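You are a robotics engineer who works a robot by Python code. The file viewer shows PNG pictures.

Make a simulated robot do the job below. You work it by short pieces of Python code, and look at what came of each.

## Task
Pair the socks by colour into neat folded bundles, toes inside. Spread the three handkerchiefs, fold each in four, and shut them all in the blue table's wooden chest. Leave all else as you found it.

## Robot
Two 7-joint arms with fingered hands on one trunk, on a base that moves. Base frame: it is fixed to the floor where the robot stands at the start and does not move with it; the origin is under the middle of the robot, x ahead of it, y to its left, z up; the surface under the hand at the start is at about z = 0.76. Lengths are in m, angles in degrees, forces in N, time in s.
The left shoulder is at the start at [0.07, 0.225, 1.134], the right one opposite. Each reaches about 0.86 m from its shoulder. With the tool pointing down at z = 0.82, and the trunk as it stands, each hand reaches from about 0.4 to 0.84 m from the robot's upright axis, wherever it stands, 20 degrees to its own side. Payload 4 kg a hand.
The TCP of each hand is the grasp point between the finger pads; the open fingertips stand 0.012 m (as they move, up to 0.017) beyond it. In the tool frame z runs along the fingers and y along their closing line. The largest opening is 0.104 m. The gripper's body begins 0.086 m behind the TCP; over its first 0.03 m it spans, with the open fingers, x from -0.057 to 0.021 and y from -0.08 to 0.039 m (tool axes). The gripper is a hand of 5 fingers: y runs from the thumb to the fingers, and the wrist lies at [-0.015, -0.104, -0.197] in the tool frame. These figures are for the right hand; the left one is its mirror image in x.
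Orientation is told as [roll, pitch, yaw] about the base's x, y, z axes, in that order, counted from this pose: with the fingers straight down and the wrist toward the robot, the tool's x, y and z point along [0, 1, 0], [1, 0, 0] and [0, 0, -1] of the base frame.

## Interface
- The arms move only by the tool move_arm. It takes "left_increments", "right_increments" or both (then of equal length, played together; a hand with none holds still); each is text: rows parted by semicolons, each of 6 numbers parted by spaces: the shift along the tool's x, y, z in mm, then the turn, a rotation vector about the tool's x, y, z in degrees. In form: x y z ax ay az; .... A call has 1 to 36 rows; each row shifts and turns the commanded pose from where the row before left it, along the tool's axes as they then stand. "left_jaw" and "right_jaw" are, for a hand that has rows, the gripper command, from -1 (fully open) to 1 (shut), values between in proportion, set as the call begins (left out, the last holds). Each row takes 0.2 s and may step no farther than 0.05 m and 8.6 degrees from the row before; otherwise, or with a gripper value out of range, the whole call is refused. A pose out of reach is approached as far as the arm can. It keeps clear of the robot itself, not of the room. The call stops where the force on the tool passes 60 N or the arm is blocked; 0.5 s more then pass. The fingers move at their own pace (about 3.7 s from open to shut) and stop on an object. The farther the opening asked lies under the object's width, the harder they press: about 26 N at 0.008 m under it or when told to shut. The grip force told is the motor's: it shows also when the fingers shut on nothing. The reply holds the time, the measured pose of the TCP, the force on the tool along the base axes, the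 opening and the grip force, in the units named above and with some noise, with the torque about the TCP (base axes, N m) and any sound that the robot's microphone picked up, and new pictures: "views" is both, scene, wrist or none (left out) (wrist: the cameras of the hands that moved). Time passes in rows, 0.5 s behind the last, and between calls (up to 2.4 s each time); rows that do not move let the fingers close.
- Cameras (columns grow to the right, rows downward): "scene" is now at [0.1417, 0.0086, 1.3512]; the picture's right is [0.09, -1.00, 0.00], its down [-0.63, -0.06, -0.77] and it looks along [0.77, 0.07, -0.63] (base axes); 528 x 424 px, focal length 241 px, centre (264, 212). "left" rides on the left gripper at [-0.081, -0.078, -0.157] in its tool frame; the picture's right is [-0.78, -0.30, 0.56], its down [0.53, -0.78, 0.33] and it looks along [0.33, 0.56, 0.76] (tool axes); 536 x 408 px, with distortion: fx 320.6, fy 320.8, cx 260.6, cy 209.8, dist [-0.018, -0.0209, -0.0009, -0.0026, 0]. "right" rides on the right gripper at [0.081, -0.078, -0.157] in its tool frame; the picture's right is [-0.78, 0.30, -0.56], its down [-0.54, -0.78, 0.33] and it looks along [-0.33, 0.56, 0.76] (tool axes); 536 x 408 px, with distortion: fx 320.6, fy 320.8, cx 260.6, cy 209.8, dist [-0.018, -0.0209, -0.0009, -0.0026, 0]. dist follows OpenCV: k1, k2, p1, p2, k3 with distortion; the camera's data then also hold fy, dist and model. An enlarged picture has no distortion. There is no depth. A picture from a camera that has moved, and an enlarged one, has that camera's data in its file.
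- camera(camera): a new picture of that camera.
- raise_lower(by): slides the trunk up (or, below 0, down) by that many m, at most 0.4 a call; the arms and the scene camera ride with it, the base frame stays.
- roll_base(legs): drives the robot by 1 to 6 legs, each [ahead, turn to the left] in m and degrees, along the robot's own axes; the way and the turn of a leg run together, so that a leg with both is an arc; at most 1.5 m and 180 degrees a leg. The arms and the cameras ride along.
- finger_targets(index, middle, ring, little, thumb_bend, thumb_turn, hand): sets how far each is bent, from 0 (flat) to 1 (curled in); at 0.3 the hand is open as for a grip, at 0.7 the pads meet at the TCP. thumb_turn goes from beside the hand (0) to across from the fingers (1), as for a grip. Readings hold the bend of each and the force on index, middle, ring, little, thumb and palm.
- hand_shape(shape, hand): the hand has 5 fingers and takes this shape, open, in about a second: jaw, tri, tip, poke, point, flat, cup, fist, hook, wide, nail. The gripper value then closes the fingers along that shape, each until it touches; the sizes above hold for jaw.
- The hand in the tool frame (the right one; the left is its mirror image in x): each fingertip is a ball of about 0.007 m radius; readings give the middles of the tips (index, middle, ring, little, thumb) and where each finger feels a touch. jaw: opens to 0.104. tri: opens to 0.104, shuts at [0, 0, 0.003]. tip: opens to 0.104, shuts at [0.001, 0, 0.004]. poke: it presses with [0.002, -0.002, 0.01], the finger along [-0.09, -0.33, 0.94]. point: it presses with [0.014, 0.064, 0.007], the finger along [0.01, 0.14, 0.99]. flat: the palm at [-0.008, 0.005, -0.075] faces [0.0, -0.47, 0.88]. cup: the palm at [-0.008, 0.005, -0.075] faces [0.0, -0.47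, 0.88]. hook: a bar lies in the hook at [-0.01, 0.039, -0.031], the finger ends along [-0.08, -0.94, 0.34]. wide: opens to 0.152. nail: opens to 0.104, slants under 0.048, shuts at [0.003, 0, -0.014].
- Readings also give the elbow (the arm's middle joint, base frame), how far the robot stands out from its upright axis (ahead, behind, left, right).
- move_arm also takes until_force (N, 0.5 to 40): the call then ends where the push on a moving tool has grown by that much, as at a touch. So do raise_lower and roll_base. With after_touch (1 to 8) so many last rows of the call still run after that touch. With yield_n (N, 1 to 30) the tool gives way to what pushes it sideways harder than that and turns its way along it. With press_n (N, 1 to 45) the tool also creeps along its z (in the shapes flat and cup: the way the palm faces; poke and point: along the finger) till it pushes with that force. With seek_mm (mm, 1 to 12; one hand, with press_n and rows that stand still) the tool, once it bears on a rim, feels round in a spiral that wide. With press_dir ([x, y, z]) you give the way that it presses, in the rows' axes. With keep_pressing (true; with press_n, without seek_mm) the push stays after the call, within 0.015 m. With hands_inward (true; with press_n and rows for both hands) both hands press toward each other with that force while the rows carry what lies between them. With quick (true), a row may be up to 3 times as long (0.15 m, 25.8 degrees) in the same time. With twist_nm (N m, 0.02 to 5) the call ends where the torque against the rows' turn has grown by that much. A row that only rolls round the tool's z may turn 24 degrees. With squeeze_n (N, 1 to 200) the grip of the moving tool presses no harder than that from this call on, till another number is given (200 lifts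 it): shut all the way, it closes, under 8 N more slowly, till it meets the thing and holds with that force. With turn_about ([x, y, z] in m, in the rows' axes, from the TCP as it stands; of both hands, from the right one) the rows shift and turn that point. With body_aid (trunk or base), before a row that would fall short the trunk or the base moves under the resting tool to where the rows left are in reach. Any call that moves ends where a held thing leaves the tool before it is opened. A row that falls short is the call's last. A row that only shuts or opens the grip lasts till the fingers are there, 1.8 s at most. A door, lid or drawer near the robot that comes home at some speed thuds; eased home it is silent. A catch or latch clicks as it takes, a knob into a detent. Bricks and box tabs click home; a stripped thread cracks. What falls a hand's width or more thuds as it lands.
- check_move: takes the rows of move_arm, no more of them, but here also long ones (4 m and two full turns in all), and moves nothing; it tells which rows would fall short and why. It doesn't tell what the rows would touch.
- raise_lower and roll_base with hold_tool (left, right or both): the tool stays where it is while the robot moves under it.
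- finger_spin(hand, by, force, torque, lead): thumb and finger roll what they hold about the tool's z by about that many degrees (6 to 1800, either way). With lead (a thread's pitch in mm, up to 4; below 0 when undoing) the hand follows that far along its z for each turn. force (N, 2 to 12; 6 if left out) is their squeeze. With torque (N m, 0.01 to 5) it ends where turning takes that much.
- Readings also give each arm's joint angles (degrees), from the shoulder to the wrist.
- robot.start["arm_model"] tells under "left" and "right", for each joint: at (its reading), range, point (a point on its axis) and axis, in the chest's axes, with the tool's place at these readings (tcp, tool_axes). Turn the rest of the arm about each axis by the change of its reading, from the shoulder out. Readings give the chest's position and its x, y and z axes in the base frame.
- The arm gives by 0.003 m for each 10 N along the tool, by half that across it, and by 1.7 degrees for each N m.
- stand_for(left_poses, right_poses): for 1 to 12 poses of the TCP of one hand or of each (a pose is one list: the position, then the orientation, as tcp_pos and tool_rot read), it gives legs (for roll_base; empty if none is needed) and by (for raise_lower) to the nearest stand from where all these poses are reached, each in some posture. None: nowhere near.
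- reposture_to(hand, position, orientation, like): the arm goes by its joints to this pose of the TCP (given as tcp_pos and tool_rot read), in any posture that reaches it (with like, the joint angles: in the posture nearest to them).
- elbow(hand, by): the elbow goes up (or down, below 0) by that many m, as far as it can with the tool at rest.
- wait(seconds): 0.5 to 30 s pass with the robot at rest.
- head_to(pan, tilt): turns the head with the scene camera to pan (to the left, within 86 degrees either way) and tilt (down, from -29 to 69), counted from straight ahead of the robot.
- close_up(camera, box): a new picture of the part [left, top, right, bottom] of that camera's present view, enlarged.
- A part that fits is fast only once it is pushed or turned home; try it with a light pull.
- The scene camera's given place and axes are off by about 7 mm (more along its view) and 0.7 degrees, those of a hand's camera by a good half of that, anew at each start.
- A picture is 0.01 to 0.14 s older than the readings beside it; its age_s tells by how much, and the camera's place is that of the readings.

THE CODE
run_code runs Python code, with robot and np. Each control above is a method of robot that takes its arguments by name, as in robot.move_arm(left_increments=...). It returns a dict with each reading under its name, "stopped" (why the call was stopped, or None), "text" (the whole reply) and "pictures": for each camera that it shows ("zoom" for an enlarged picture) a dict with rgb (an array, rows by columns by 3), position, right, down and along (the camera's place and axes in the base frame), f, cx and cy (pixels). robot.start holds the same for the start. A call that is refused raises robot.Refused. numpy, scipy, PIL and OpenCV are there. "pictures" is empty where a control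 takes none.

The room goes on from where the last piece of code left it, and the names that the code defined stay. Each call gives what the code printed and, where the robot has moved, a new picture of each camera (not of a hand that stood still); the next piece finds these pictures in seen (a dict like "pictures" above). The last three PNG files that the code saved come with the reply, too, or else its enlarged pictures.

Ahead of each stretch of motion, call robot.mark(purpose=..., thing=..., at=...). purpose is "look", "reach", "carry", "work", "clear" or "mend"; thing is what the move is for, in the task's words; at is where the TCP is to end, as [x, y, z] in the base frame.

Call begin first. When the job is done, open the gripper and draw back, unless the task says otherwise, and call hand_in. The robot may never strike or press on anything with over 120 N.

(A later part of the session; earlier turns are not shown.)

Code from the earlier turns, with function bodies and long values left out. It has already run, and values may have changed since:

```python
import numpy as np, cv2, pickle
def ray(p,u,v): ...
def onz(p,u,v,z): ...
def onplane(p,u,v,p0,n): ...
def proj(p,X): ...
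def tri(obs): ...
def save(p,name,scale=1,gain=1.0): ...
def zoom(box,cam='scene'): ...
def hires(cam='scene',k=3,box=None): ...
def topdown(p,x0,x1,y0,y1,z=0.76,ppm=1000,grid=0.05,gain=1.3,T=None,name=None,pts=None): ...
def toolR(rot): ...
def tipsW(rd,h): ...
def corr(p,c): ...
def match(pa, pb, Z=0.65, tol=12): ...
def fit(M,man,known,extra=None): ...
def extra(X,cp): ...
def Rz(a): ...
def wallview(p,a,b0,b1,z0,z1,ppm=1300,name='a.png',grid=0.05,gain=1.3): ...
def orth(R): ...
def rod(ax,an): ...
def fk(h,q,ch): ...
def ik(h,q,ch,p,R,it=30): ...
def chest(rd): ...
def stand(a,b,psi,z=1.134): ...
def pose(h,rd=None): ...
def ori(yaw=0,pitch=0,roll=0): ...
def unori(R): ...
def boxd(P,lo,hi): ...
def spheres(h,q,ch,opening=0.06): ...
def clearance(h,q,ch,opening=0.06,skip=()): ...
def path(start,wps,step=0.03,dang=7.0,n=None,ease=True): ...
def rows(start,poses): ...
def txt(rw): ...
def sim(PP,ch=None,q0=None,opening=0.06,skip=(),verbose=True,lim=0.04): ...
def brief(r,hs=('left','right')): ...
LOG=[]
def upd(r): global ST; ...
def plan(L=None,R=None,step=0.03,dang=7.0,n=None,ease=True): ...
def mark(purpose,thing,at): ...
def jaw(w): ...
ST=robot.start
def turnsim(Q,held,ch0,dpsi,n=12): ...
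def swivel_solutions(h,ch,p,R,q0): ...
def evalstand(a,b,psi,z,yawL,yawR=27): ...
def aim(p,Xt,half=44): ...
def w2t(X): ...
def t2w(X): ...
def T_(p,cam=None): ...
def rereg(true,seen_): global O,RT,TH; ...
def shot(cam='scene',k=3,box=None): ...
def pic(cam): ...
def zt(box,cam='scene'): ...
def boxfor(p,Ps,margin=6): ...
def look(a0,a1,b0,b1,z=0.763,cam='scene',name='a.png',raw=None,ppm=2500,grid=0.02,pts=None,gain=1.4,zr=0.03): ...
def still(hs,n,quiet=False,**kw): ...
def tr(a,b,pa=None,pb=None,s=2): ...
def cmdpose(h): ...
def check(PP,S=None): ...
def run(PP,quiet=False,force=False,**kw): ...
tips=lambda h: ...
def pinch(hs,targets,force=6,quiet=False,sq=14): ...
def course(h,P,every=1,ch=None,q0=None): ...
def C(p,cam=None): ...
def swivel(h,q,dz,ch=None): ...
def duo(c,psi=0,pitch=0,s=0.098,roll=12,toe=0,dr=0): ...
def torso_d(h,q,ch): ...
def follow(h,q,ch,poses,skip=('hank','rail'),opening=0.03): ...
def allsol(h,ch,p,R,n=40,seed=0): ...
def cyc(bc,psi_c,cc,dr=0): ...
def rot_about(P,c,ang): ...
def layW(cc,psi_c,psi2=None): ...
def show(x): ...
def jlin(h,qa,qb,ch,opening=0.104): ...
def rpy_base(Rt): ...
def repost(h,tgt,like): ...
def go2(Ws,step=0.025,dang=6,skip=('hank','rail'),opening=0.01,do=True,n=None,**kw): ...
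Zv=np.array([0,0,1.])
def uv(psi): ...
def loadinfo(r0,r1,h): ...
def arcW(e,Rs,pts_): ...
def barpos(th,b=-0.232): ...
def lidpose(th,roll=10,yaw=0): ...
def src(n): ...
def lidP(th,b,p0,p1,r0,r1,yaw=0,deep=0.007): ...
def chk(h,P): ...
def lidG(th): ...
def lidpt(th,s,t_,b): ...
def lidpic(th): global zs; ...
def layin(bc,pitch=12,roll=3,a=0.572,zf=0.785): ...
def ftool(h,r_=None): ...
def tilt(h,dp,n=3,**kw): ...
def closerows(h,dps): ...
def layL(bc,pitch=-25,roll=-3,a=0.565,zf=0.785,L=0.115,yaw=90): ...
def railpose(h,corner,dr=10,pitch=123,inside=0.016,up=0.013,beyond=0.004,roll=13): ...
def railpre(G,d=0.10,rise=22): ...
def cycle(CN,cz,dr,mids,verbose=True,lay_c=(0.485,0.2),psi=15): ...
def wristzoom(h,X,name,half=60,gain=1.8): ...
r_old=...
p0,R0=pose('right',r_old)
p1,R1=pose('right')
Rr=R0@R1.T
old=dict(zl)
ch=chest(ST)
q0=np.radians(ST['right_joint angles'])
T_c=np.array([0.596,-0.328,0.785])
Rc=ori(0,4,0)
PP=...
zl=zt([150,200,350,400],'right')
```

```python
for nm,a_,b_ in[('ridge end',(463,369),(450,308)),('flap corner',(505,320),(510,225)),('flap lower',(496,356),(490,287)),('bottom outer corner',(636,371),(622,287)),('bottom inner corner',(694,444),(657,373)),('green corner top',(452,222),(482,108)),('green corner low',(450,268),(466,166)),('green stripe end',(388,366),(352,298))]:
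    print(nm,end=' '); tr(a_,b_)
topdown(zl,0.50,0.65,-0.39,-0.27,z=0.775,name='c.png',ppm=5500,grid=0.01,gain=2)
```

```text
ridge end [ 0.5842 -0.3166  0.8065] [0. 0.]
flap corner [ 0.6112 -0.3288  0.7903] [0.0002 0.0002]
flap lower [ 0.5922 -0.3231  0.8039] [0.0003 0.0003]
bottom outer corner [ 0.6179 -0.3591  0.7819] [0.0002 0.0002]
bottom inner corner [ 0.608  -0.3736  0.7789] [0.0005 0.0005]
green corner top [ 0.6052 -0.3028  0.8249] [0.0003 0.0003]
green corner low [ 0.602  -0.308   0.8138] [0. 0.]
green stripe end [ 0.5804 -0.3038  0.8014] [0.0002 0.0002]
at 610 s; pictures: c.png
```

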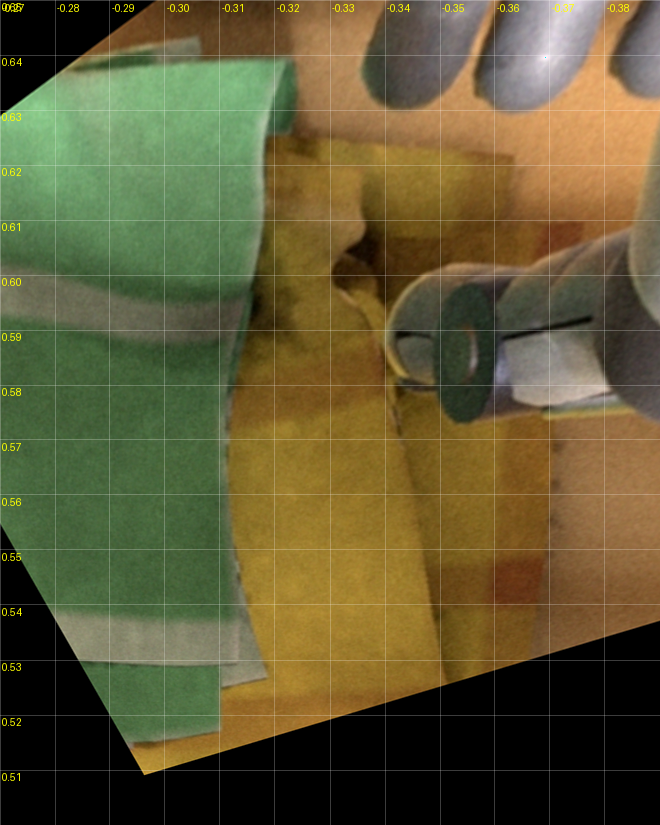

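```python
T_c=np.array([0.5915,-0.3235,0.790]); Rc=ori(0,3,0)
PP=plan(R=[(T_c+[0,-0.003,0.012],Rc),(T_c,Rc)],step=0.008)
sim(PP,opening=0.024)
r=run(PP,until_force=7); ftool('right')
zl=zt([150,180,350,380],'right'); save(zl,'a.png',2,2.2)
```

```text
right n 5 err 0.0001 q [  4.  68. -48. 109.   3. -54.  93.] elbow [ 0.36  -0.579  1.14 ] max b -0.579 {'cfront': (0.015, 'wrist', 4), 'cback': (0.015, 'fing', 0), 'lid1': (0.031, 'fing', 0)}
t 612.1 stopped None {}
  right [ 0.5908 -0.324   0.7893] [-0.1  3.3 -0.1] F [-0.1, -1.3, 1.7] w 0.0236 g 0.0 [0.1, 0.0, 0.0, 0.0, 0.0, 0.0] elb [ 0.359 -0.579  1.139] q [3.6, 68.0, -47.4, 109.5, 2.6, -54.6, 93.6]
right [ 0.5908 -0.324   0.7893] [-0.1  3.3 -0.1] Ft [-1.2 -0.5 -1.7] Mt [-0.04  0.17 -0.03] tip z [16.1 16.2 20.5 33.2 15.5]
at 612 s; pictures: scene, right, a.png
```

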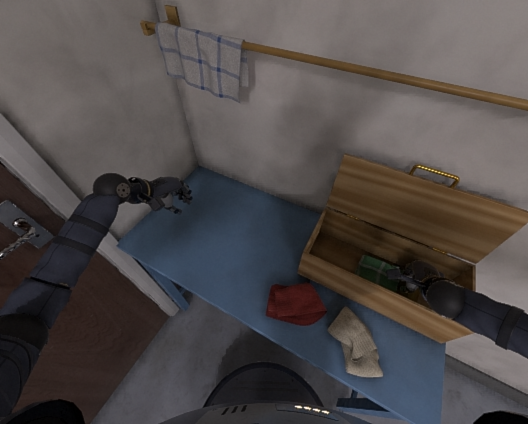

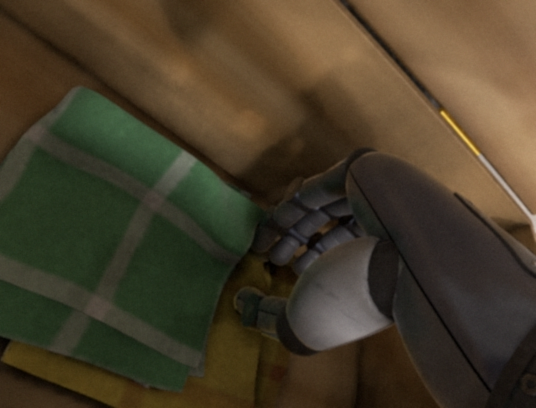

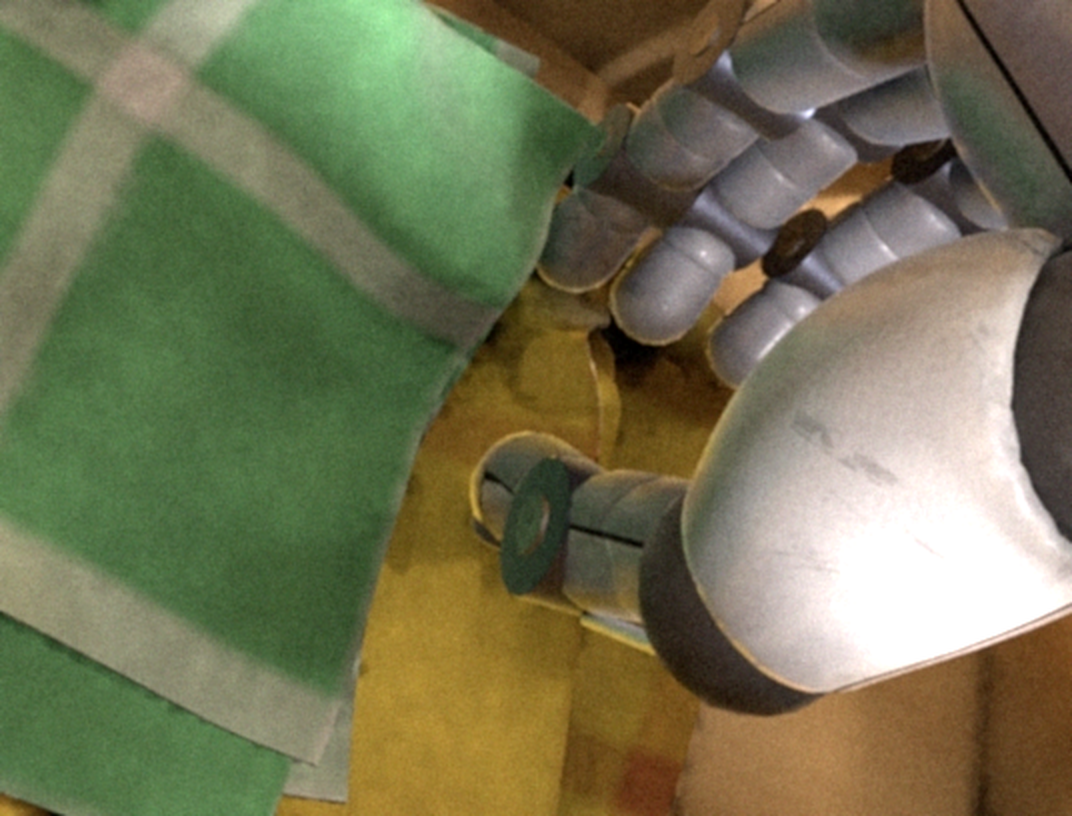

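```python
r=still('right',1,right_jaw=1,squeeze_n=9); print(r['right_fingertips'])
zl=zt([150,180,350,380],'right'); save(zl,'a.png',2,2.2)
```

```text
t 614.1 stopped None {'left_mean force': [-1.74, -0.82, -0.92], 'right_mean force': [-0.02, -0.85, 1.66]}
  right [ 0.5913 -0.3241  0.7897] [ 0.   3.4 -0.1] F [0.1, -0.9, 1.9] w 0.0 g 8.9 [0.0, 0.0, 0.0, 0.1, 0.0, 0.0] elb [ 0.359 -0.579  1.14 ] q [3.7, 68.0, -47.4, 109.5, 2.7, -54.6, 93.6]
[[0.0077, 0.0027, 0.0041], [-0.0112, -0.0025, 0.0025], [-0.0272, 0.0, 0.0006], [-0.043, 0.0019, -0.0118], [-0.0013, -0.0062, 0.0034]]
at 614 s; pictures: scene, right, a.png
```

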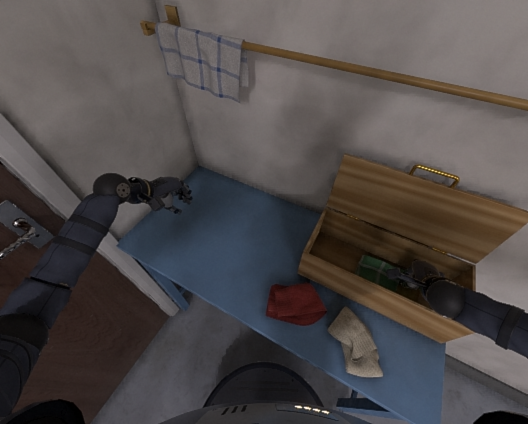

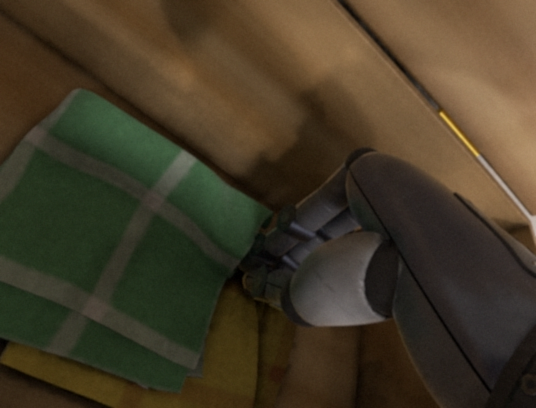

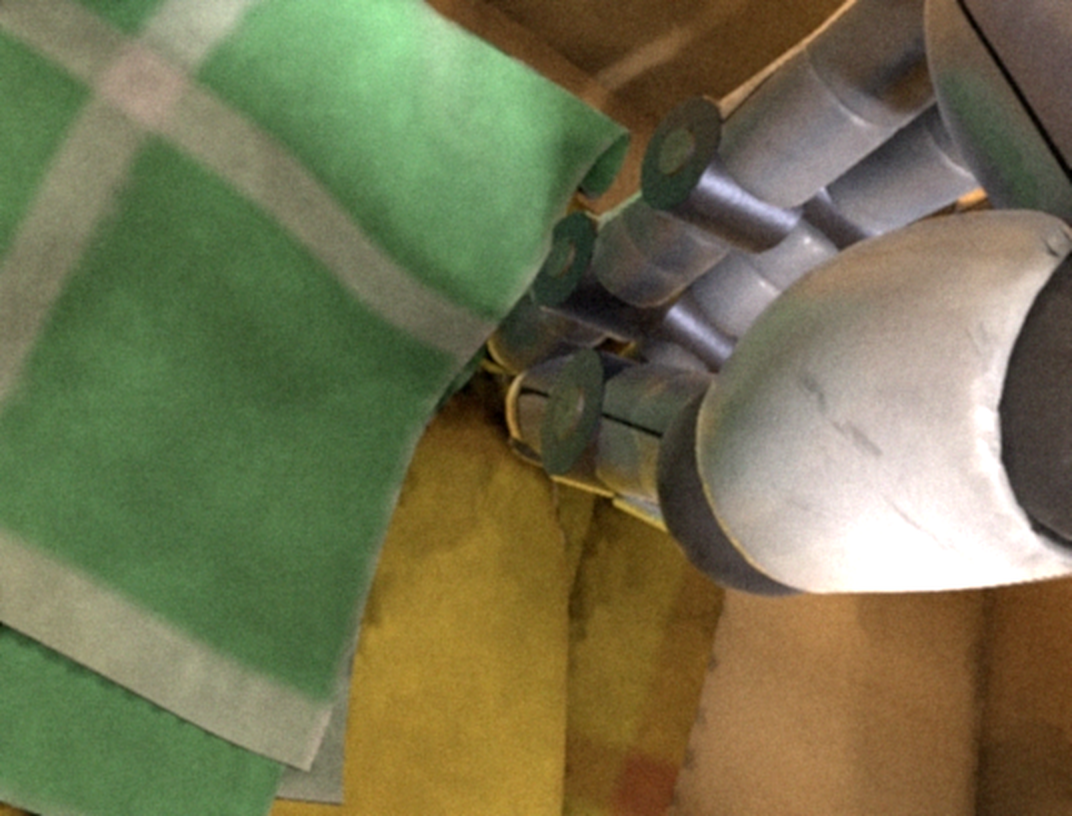

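```python
zl0=zt([20,100,380,408],'right')
p_,R_=cmdpose('right')
P=[(p_+np.array([0.0012*k/4,-0.006*k,0]),R_) for k in(0.5,1.3,2.2,3.2,4)]
r=run({'right':P},until_force=8)
zl=zt([20,100,380,408],'right'); save(zl,'a.png',2,2.0)
topdown(zl,0.49,0.65,-0.39,-0.19,z=0.773,name='c.png',ppm=4500,grid=0.01,gain=2)
topdown(zl0,0.49,0.65,-0.39,-0.19,z=0.773,name='b.png',ppm=4500,grid=0.01,gain=2)
```

```text
t 615.7 stopped None {}
  right [ 0.5923 -0.3486  0.7898] [ 0.   3.4 -0.2] F [-0.8, -0.4, -0.3] w 0.0 g 9.2 [0.1, 0.0, 0.0, 0.1, 0.0, 0.0] elb [ 0.357 -0.589  1.158] q [1.1, 71.6, -46.6, 109.0, 2.3, -50.8, 96.1]
at 616 s; pictures: scene, right, a.png, c.png, b.png
```

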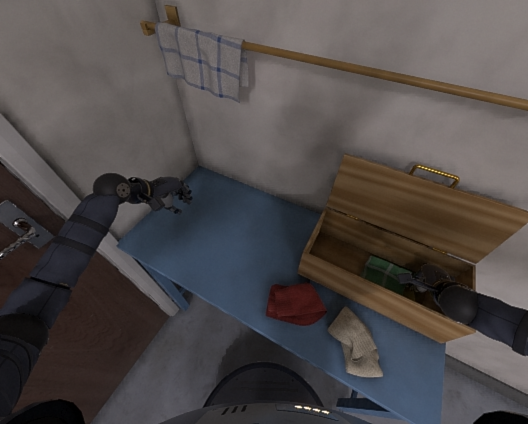

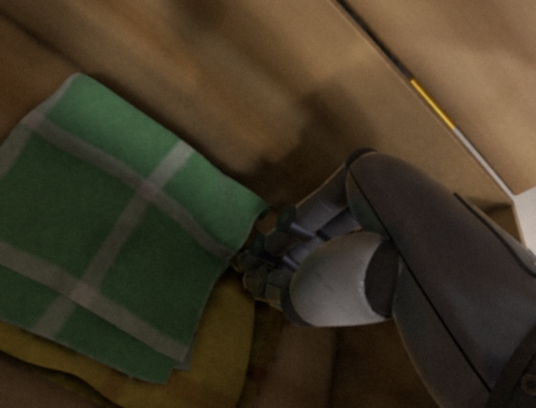

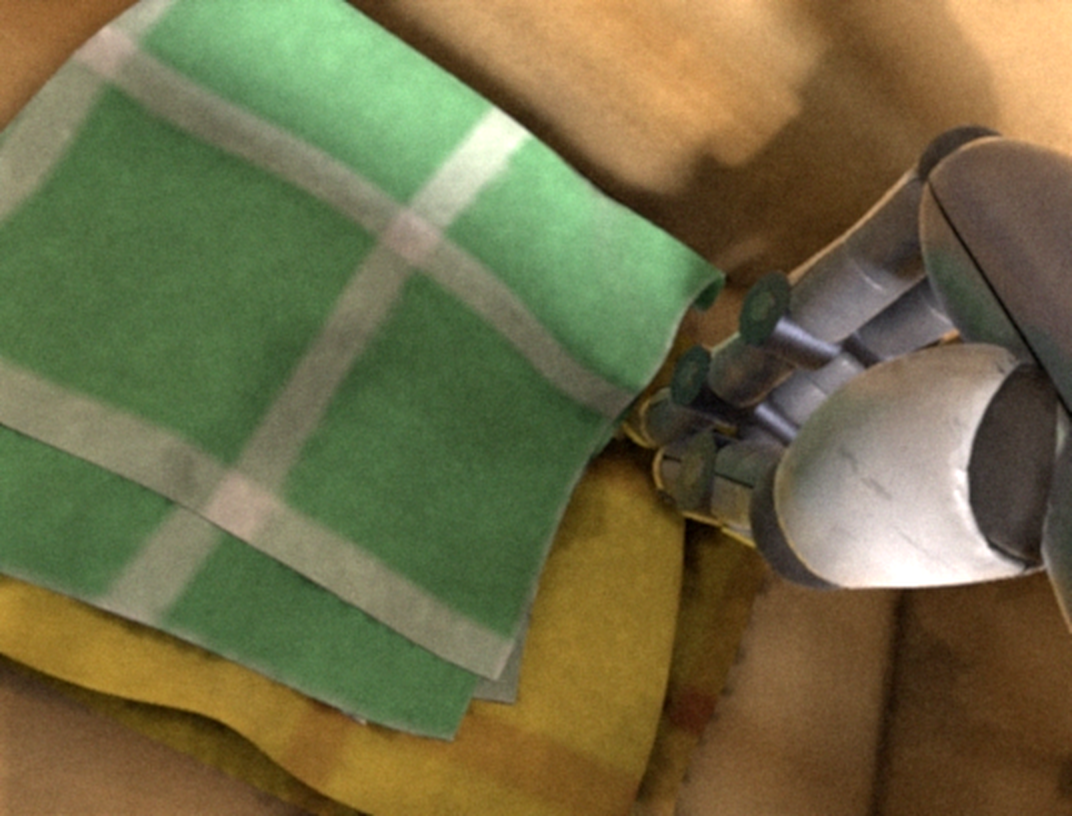

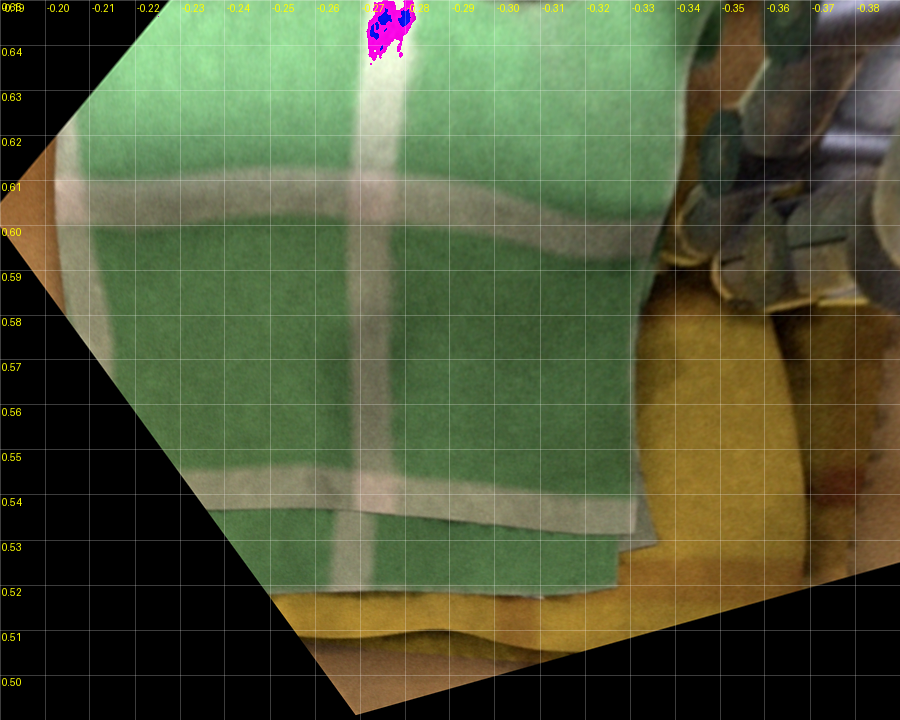

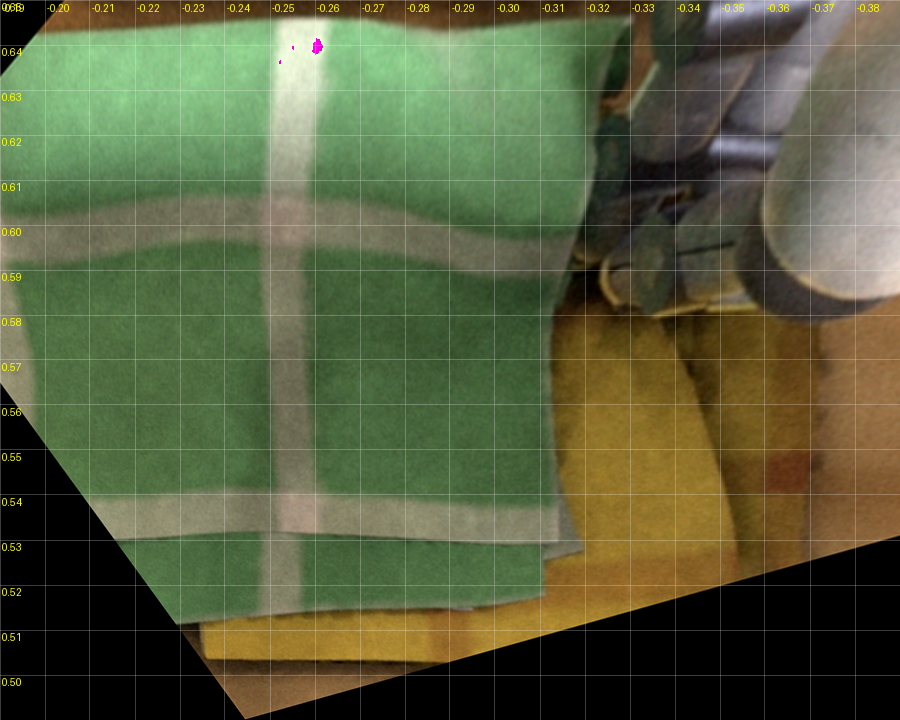

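```python
p_,R_=cmdpose('right')
mark('clear','yellow handkerchief',[0.57,-0.28,0.95])
P=[(p_+np.array(d),R_) for d in([0,0,0],[0,0,0.001],[0,-0.001,0.004],[-0.001,-0.003,0.012],[-0.002,-0.004,0.028],[-0.004,-0.002,0.05],[-0.008,0.003,0.075],[-0.013,0.014,0.10],[-0.02,0.035,0.125],[-0.025,0.06,0.14])]
sim({'right':P},opening=0.02)
r=run({'right':P},right_jaw=jaw(0.02),squeeze_n=10)
zs=look(0.54,0.66,-0.41,-0.29,z=0.775,name='c.png',raw='b.png',zr=0.03,ppm=6000,grid=0.01,gain=1.8)
zl=pic('right'); save(zl,'a.png',2,1.9)
```

```text
right n 10 err 0.0002 q [ 10.  78. -40. 133.  19. -73.  89.] elbow [ 0.374 -0.593  1.197] max b -0.588 {'cfront': (0.014, 'wrist', 0), 'cback': (0.016, 'fing', 2), 'cright': (0.027, 'fing', 4), 'lid1': (0.029, 'fing', 5)}
t 618.9 stopped None {}
  right [ 0.5674 -0.2881  0.9305] [-0.1  3.4 -0.1] F [0.6, -2.1, -1.4] w 0.0198 g 0.2 [0.0, 0.1, 0.1, 0.0, 0.1, 0.1] elb [ 0.374 -0.593  1.197] q [9.2, 77.9, -39.0, 132.8, 19.0, -73.2, 89.2]
at 619 s; pictures: scene, right, c.png, b.png, a.png
```

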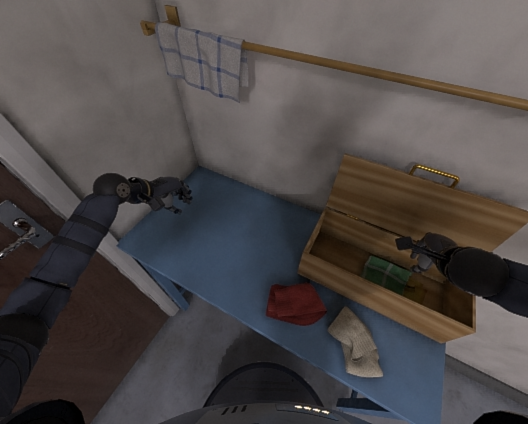

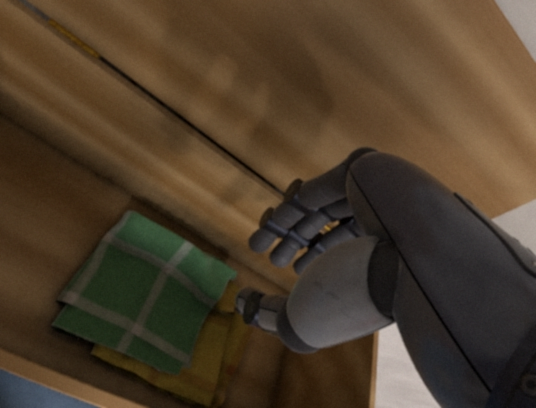

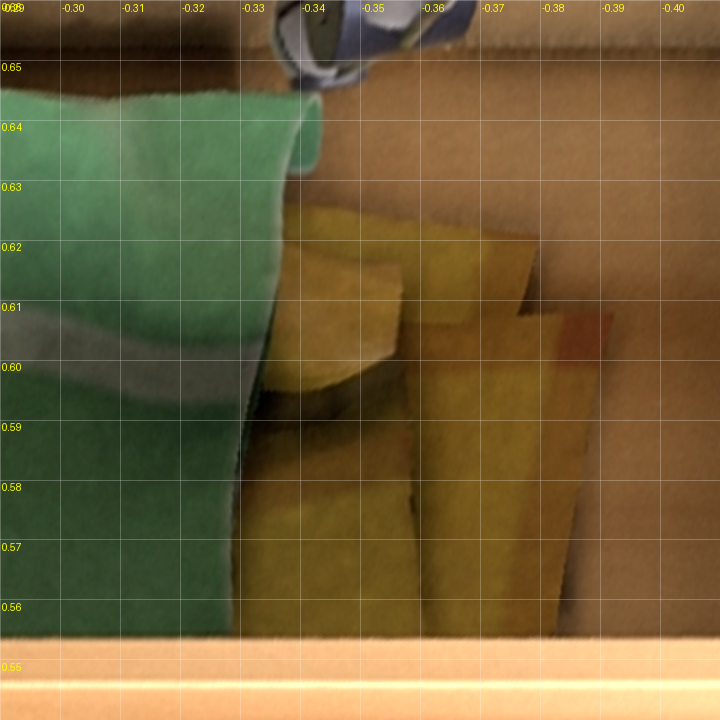

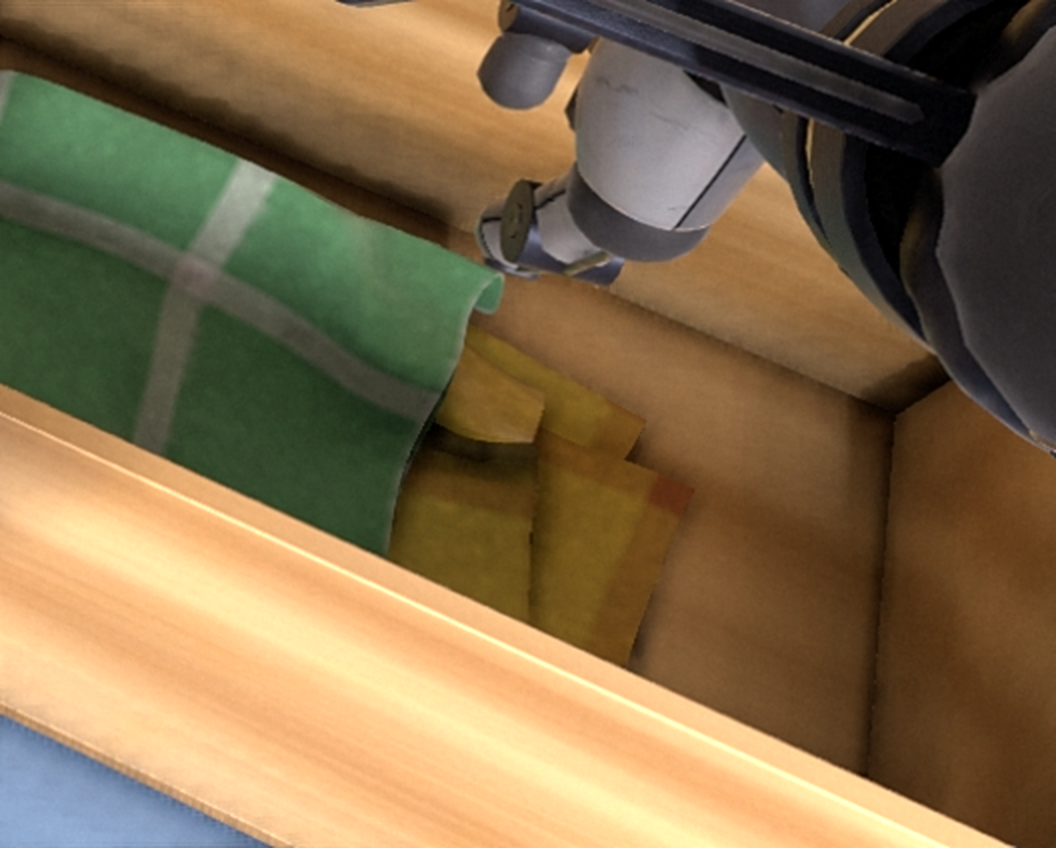

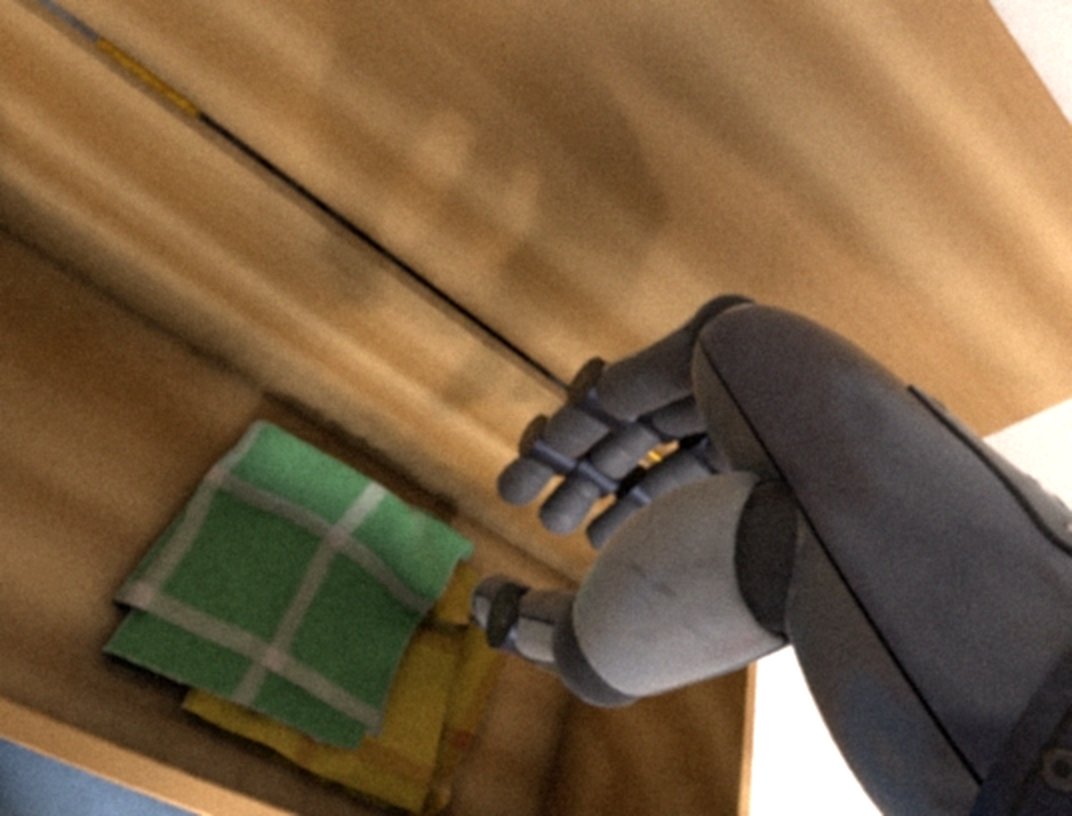

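```python
zs0=zt([140,10,270,115]); save(zs0,'a.png',2,1.6)
CB={'left':np.array([0.624,0.457,1.192]),'right':np.array([0.635,0.245,1.165])}
for h in CB: print(h,proj(zs0,CB[h])*2)
def railG(h,yaw,pitch,roll):
    s=1 if h=='left' else -1
    return (CB[h]+[0.003,-s*0.016,0.014],ori(yaw,pitch,roll))
c0_=chest(ST)
for cz in(1.20,1.16,1.134):
    chx=(np.array([c0_[0][0],c0_[0][1],cz]),c0_[1])
    for h,opts,q_like in[('left',[(15,115,-8),(20,115,0),(25,115,-8)],[47,-7,-22,30,2,84,15]),('right',[(10,115,10),(20,115,10),(20,115,18)],[50,5,-70,50,-110,-80,117])]:
        for o in opts:
            G_=railG(h,*o); q,e=ik(h,np.radians(q_like),chx,*G_,120)
            cl_={k:(round(float(d_),3),n_) for k,(d_,n_) in clearance(h,q,chx,0.04,('hank',)).items() if d_<0.06}
            print(cz,h,o,'e %.4f'%e,np.degrees(q).round(),'torso %.3f'%torso_d(h,q,chx),cl_)
```

```text
left [231.9686 537.6019]
right [806.8437 764.32  ]
1.2 left (15, 115, -8) e 0.0002 [ 66.  12. -16.  18.   4.  73.  26.] torso 0.162 {'rail': (0.032, 'tip')}
1.2 left (20, 115, 0) e 0.0000 [57.  9. -9. 35.  7. 61. 11.] torso 0.150 {'rail': (0.031, 'tip')}
1.2 left (25, 115, -8) e 0.0001 [ 59.  11. -11.  32.   5.  63.  14.] torso 0.155 {'rail': (0.032, 'tip')}
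1.2 right (10, 115, 10) e 0.0001 [  64.  -18.  -68.   25. -108.  -79.  129.] torso 0.090 {'rail': (0.057, 'tip')}
1.2 right (20, 115, 10) e 0.0000 [  63.  -12.  -71.   33. -109.  -75.  136.] torso 0.103 {'rail': (0.057, 'tip')}
1.2 right (20, 115, 18) e 0.0000 [  64.   -7.  -74.   40. -110.  -71.  141.] torso 0.116 {'rail': (0.056, 'tip')}
1.16 left (15, 115, -8) e 0.0000 [ 64.  14. -16.  29.   5.  64.  27.] torso 0.164 {'rail': (0.032, 'tip')}
1.16 left (20, 115, 0) e 0.0001 [57. 10. -8. 42.  7. 54. 11.] torso 0.152 {'rail': (0.031, 'tip')}
1.16 left (25, 115, -8) e 0.0001 [ 59.  12. -11.  39.   5.  56.  15.] torso 0.157 {'rail': (0.032, 'tip')}
1.16 right (10, 115, 10) e 0.0000 [  65.  -15.  -66.   35. -106.  -74.  123.] torso 0.100 {'rail': (0.057, 'tip')}
1.16 right (20, 115, 10) e 0.0000 [  65.  -10.  -69.   41. -107.  -71.  131.] torso 0.111 {'rail': (0.057, 'tip')}
1.16 right (20, 115, 18) e 0.0000 [  66.   -4.  -72.   46. -107.  -66.  137.] torso 0.123 {'rail': (0.056, 'tip')}
1.134 left (15, 115, -8) e 0.0000 [ 64.  14. -16.  33.   5.  59.  27.] torso 0.165 {'rail': (0.032, 'tip')}
1.134 left (20, 115, 0) e 0.0000 [58. 10. -8. 45.  7. 50. 11.] torso 0.153 {'rail': (0.031, 'tip')}
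1.134 left (25, 115, -8) e 0.0000 [ 60.  12. -11.  42.   5.  52.  15.] torso 0.159 {'rail': (0.032, 'tip')}
1.134 right (10, 115, 10) e 0.0000 [  67.  -13.  -65.   39. -105.  -71.  120.] torso 0.104 {'rail': (0.057, 'tip')}
1.134 right (20, 115, 10) e 0.0000 [  67.   -8.  -68.   45. -105.  -68.  129.] torso 0.115 {'rail': (0.057, 'tip')}
1.134 right (20, 115, 18) e 0.0000 [  68.   -3.  -70.   49. -106.  -63.  135.] torso 0.126 {'rail': (0.056, 'tip')}
at 619 s; pictures: a.png
```

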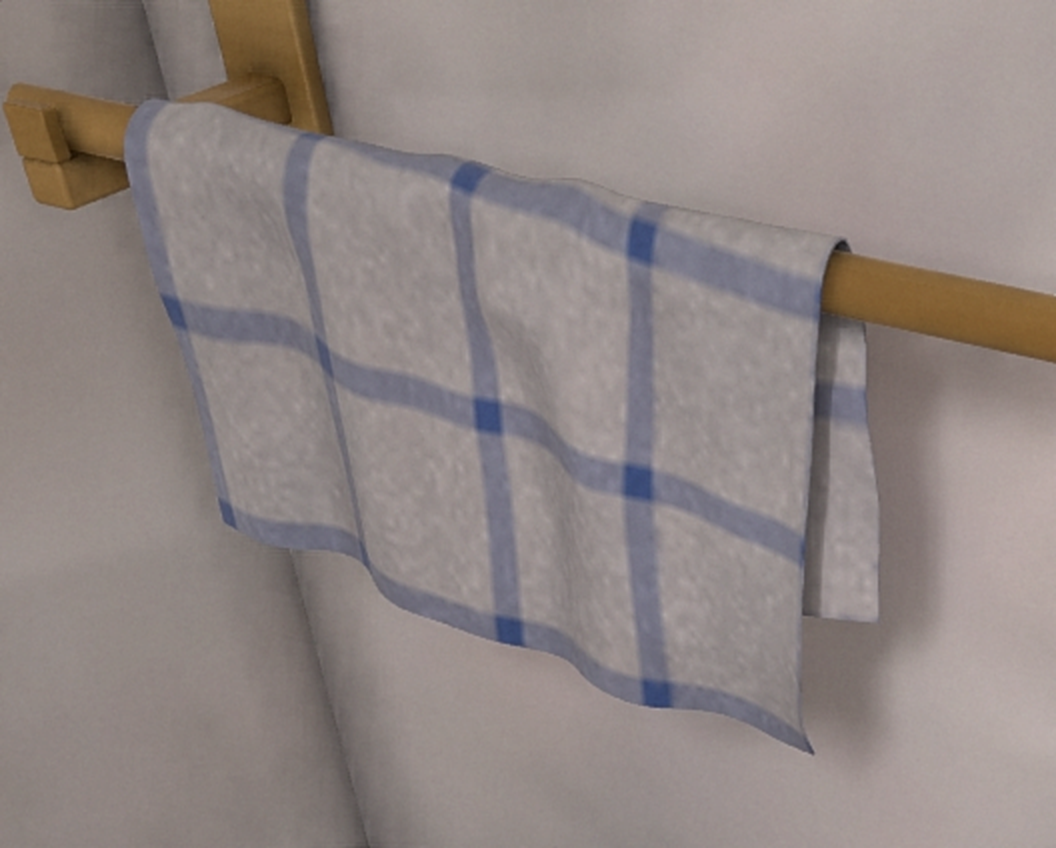

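```python
def seq(h,q,st,segs,skip=('hank',)):
    for nm,W,chx in segs:
        if W is None:
            P=[st]*1; 
            q,e=ik(h,q,chx,*st,100); print(' ',h,nm,'e %.4f'%e,np.degrees(q).round()); continue
        P=path(st,W,0.03,6); x=follow(h,q,chx,P,skip=skip,opening=0.02); q=x['Q'][-1]; st=P[-1]
        print(' ',h,nm,len(P),show(x))
    return q,st
def preB(G_,d=0.09,rise=24):
    return (G_[0]-d*(np.cos(np.radians(rise))*uv(15)+np.sin(np.radians(rise))*Zv),G_[1])
cA=chest(ST); CZ=1.175; cB=(np.array([cA[0][0],cA[0][1],CZ]),cA[1])
GB={'left':railG('left',20,116,-9),'right':railG('right',18,116,11)}
M1={'right':[(np.array([0.56,-0.12,0.975]),ori(10,25,4)),(np.array([0.555,0.08,1.06]),ori(18,68,9))],'left':[(np.array([0.475,0.37,0.985]),ori(10,42,-6)),(np.array([0.50,0.39,1.085]),ori(18,78,-8))]}
cBl=np.array([0.485,0.215,0]); psi=12; u_=uv(psi)
for h in('left','right'):
    segs=[('up',M1[h],cA),('trunk',None,cB),('app',[preB(GB[h]),GB[h]],cB),
      ('pull',[duo([0.525,0.325,1.17],12,110,0.1,11)[h]],cB),('down',[duo([0.53,0.29,1.14],12,82,0.102)[h],duo([0.575,0.255,1.08],12,55,0.103)[h],duo(cBl+0.15*u_+1.02*Zv,psi,40,0.103)[h]],cB),
      ('lay',[duo(cBl-0.108*u_+0.786*Zv,psi,32,0.105)[h]],cB),('ridge',[duo(cBl-0.09*u_+0.85*Zv,psi,14,0.1,7)[h],duo(cBl+0.773*Zv,psi,1,0.099,3.5,4)[h]],cB),
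      ('fold',[duo(cBl-0.03*u_+0.895*Zv,psi,0,0.099,7,3)[h],duo(cBl-0.09*u_+0.89*Zv,psi,-8,0.099,8,3)[h],duo(cBl+0.04*u_+0.786*Zv,psi,-26,0.099,8,3)[h]],cB)]
    if h=='right':
        segs+=[('f2',[(np.array([0.49,0.16,0.85]),ori(55,-10,3)),(np.array([0.46,0.21,0.773]),ori(102,0,0))],cB),('chest',[(np.array([0.46,0.21,0.92]),ori(102,0,0)),(np.array([0.485,0.11,1.005]),ori(93,0,0)),(np.array([0.54,-0.07,1.025]),ori(91,-2,0)),(np.array([0.57,-0.26,0.96]),ori(90,-6,0)),(np.array([0.57,-0.28,0.89]),ori(90,-10,0)),(np.array([0.57,-0.17,0.795]),ori(90,-28,0))],cB)]
    seq(h,np.radians(ST[h+'_joint angles']),pose(h),segs)
```

```text
left up 13 ({'err': 0.0002, 'margin': 46, 'jm': (4, 6), 'cl': (0.071, 'handle', 'fore', 12), 'torso': 0.152}, array([ 22.,  48., -37.,  90.,  65.,  32., -14.]))
  left trunk e 0.0000 [ 22.  47. -22. 102.  83.  15. -32.]
  left app 11 ({'err': 0.0002, 'margin': 26, 'jm': (4, 10), 'cl': (0.041, 'rail', 'tip', 10), 'torso': 0.172}, array([ 67.,  19., -47.,  28.,  40.,  68.,  13.]))
  left pull 6 ({'err': 0.0001, 'margin': 35, 'jm': (4, 0), 'cl': (0.028, 'handle', 'fore', 5), 'torso': 0.176}, array([ 44.,  45., -43.,  73.,  47.,  57.,  13.]))
  left down 13 ({'err': 0.0002, 'margin': 43, 'jm': (4, 7), 'cl': (0.023, 'handle', 'fore', 1), 'torso': 0.168}, array([ 43.,  27., -20.,  85.,  48., -40.,  -0.]))
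  left lay 13 ({'err': 0.0, 'margin': 34, 'jm': (4, 11), 'cl': (0.104, 'handle', 'fore', 1), 'torso': 0.163}, array([-14.,  46., -11., 110.,  53., -13.,  -3.]))
  left ridge 9 ({'err': 0.0001, 'margin': 24, 'jm': (4, 2), 'cl': (0.126, 'handle', 'fore', 5), 'torso': 0.157}, array([ 25.,  30., -25.,  90.,  38., -64.,   4.]))
  left fold 13 ({'err': 0.0002, 'margin': 21, 'jm': (6, 9), 'cl': (0.098, 'handle', 'fore', 8), 'torso': 0.159}, array([ 52.,  18., -34.,  53.,  44., -84.,   0.]))
  right up 15 ({'err': 0.0, 'margin': 9, 'jm': (4, 3), 'cl': (0.059, 'lid2', 'fing', 0), 'torso': 0.14}, array([ 31.,  22., -70., 108., -67., -72.,  90.]))
  right trunk e 0.0000 [ 38.  20. -64. 119. -54. -75.  74.]
  right app 13 ({'err': 0.0001, 'margin': 12, 'jm': (2, 12), 'cl': (0.018, 'cfront', 'upper', 0), 'torso': 0.109}, array([  66.,  -11.,  -75.,   36., -103.,  -75.,  133.]))
  right pull 5 ({'err': 0.0, 'margin': 14, 'jm': (2, 0), 'cl': (0.062, 'cfront', 'upper', 4), 'torso': 0.112}, array([ 55.,  -3., -72.,  72., -98., -73., 100.]))
  right down 13 ({'err': 0.0, 'margin': 20, 'jm': (2, 0), 'cl': (0.04, 'cfront', 'upper', 12), 'torso': 0.103}, array([ 41.,   1., -40.,  95., -28., -71.,  56.]))
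  right lay 13 ({'err': 0.0, 'margin': 24, 'jm': (2, 0), 'cl': (0.041, 'table', 'upper', 10), 'torso': 0.025}, array([  4.,   4., -63., 104., -60., -75.,  82.]))
  right ridge 9 ({'err': 0.0001, 'margin': 13, 'jm': (2, 5), 'cl': (0.048, 'table', 'upper', 1), 'torso': 0.026}, array([ 20.,  -8., -37.,  89., -21., -83.,  48.]))
  right fold 13 ({'err': 0.0001, 'margin': 4, 'jm': (6, 7), 'cl': (0.046, 'cleft', 'fore', 12), 'torso': 0.04}, array([ 38., -16., -15.,  66.,  -3., -94.,  37.]))
  right f2 17 ({'err': 0.0, 'margin': 7, 'jm': (2, 0), 'cl': (0.038, 'cleft', 'fore', 16), 'torso': 0.069}, array([ 37., -11., -33.,  65.,  35., -73., -40.]))
  right chest 31 ({'err': 0.0, 'margin': 2, 'jm': (6, 13), 'cl': (0.019, 'cfront', 'fore', 30), 'torso': 0.08}, array([  25.,   30.,  -22.,  100.,   44., -104.,  -35.]))
at 619 s; pictures: none, as the robot has not moved
```

```python
M1={'right':[(np.array([0.56,-0.12,0.975]),ori(10,25,4)),(np.array([0.55,0.06,1.06]),ori(18,62,9)),(np.array([0.545,0.135,1.10]),ori(22,88,11))],'left':[(np.array([0.47,0.36,0.985]),ori(10,42,-6)),(np.array([0.495,0.375,1.095]),ori(22,88,-8))]}
PP=plan(L=M1['left'],R=M1['right'],step=0.03,dang=6)
sim(PP,opening=0.036)
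for h in PP: print(h,show(follow(h,np.radians(ST[h+'_joint angles']),chest(ST),PP[h],skip=())))
mark('reach','blue handkerchief',(GB['left'][0]+GB['right'][0])/2)
r=run(PP,left_jaw=jaw(0.038),right_jaw=jaw(0.038),squeeze_n=10)
zL=wristzoom('left',CB['left']+[0,-0.02,0.02],'a.png',120); zR=wristzoom('right',CB['right']+[0,0.02,0.02],'b.png',120)
```

```text
left n 18 err 0.0002 q [ 19.  40. -33.  89.  57.  41. -16.] elbow [-0.01   0.306  1.036] max b 0.310 {}
right n 18 err 0.0000 q [ 38.  16. -75.  93. -88. -70. 106.] elbow [ 0.414 -0.295  1.023] max b -0.295 {}
between arms (np.float64(0.084), 'cam', 'cam', 17)
left ({'err': 0.0002, 'margin': 43, 'jm': (4, 9), 'cl': (0.074, 'handle', 'fore', 2), 'torso': 0.148}, array([ 19.,  40., -33.,  89.,  57.,  41., -16.]))
right ({'err': 0.0, 'margin': 9, 'jm': (4, 3), 'cl': (0.058, 'lid2', 'fing', 0), 'torso': 0.135}, array([ 38.,  16., -75.,  93., -88., -70., 106.]))
t 623.4 stopped None {}
  left [0.4955 0.374  1.0953] [22.3 87.8 -8.5] F [-1.4, -1.6, -1.0] w 0.0388 g 0.0 [0.0, 0.0, 0.1, 0.1, 0.1, 0.0] elb [-0.009  0.304  1.034] q [18.0, 39.8, -31.4, 89.0, 55.8, 39.7, -15.2]
  right [0.5458 0.1351 1.1001] [26.6 87.8  6.2] F [0.4, -2.8, 0.1] w 0.0365 g 0.1 [0.0, 0.1, 0.1, 0.1, 0.1, 0.0] elb [ 0.417 -0.295  1.026] q [38.3, 16.3, -76.2, 93.2, -86.9, -71.1, 106.0]
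at 623 s; pictures: scene, right, left, a.png, b.png
```

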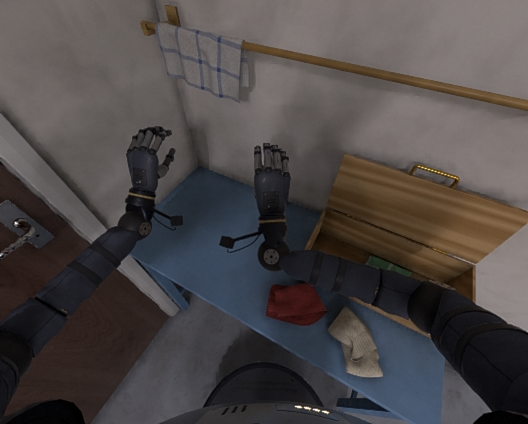

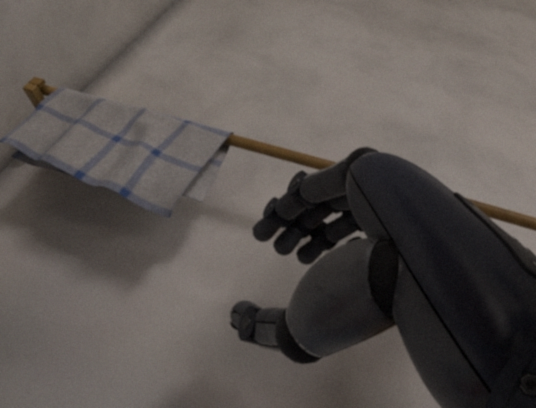

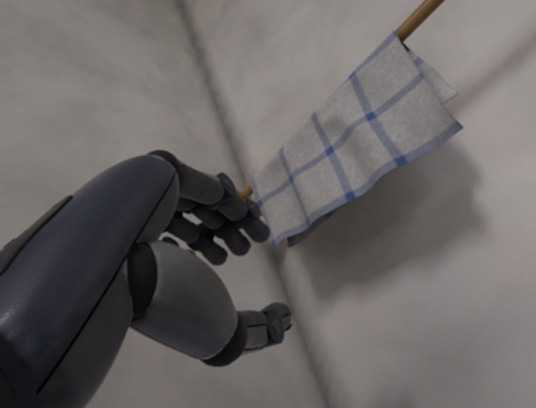

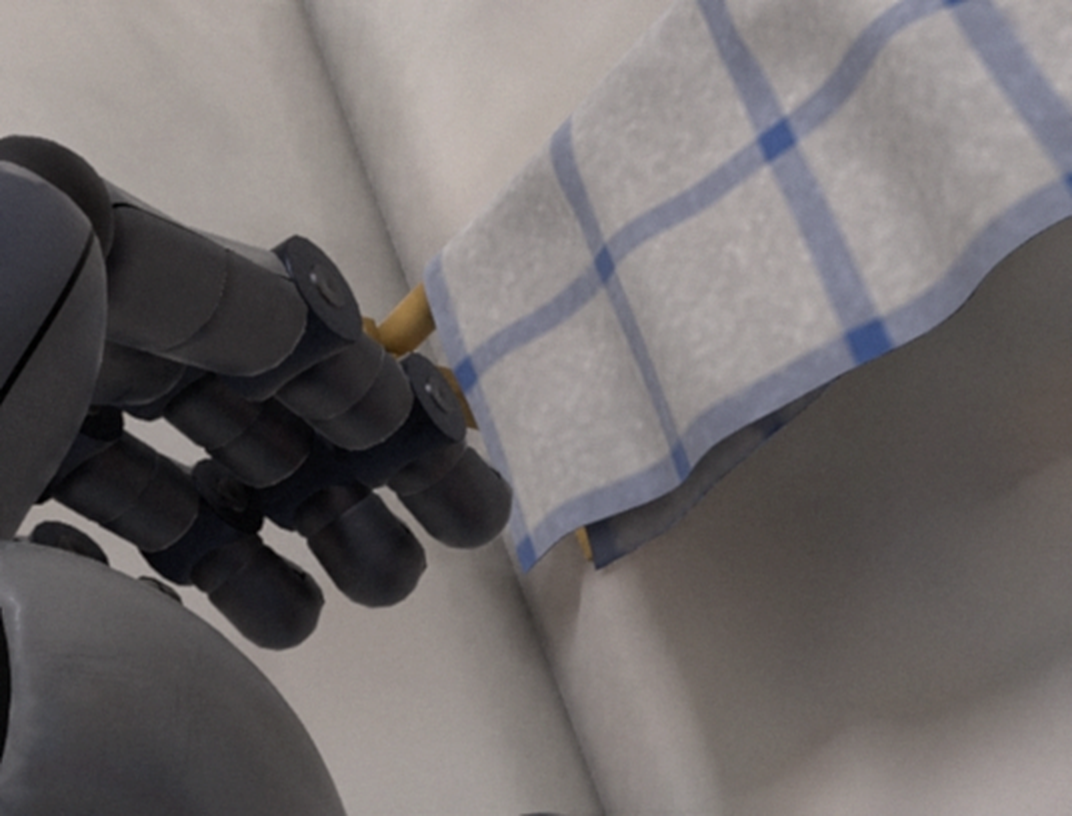

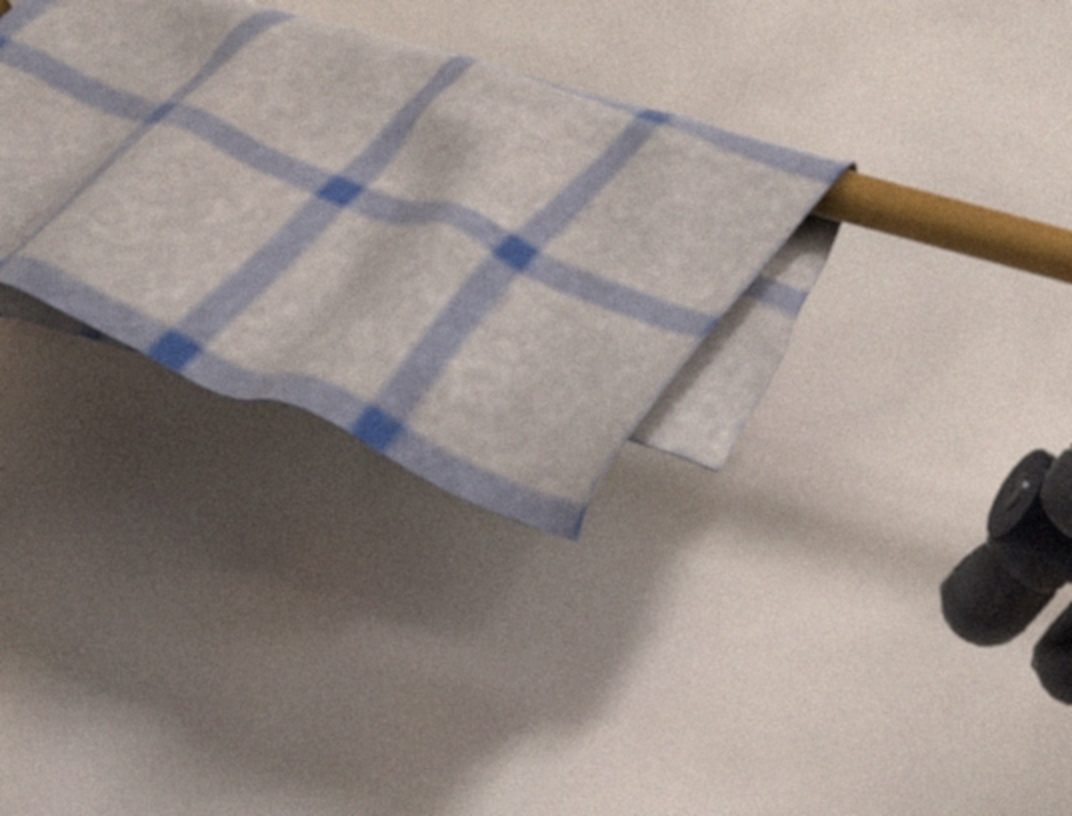

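```python
print('left corner',end=' '); bl=tr((222,522),(527,573),pa=zs0,pb=zL)
print('left hem stripe',end=' '); tr((364,560),(682,468),pa=zs0,pb=zL)
print('left cross',end=' '); tr((174,312),(465,375),pa=zs0,pb=zL)
print('mid hem',end=' '); tr((510,632),(869,341),pa=zs0,pb=zL)
print('right corner',end=' '); br=tr((813,754),(577,541),pa=zs0,pb=zR)
print('right hem stripe',end=' '); tr((656,693),(378,428),pa=zs0,pb=zR)
print('right back',end=' '); tr((878,621),(720,470),pa=zs0,pb=zR)
pR=pic('right'); zR2=zt([0,110,80,175],'right'); save(zR2,'b.png',2,1.8)
for a in(0.65,0.66,0.67): print(onplane(zL,596/2,570/2,np.array([a,0,0.]),np.array([1.,0,0])).round(3))
```

```text
left corner [0.6408 0.4751 1.1868] [0.0026 0.0026]
left hem stripe [0.6452 0.4195 1.1845] [0.002 0.002]
left cross [0.6391 0.4681 1.2499] [0.002 0.002]
mid hem [0.6402 0.3584 1.177 ] [0.0014 0.0014]
right corner [0.6466 0.2488 1.1618] [0.0012 0.0012]
right hem stripe [0.6403 0.3031 1.1709] [0.0009 0.0009]
right back [0.6622 0.2322 1.2001] [0.0013 0.0013]
[0.65  0.457 1.178]
[0.66  0.464 1.183]
[0.67  0.471 1.188]
at 623 s; pictures: b.png
```

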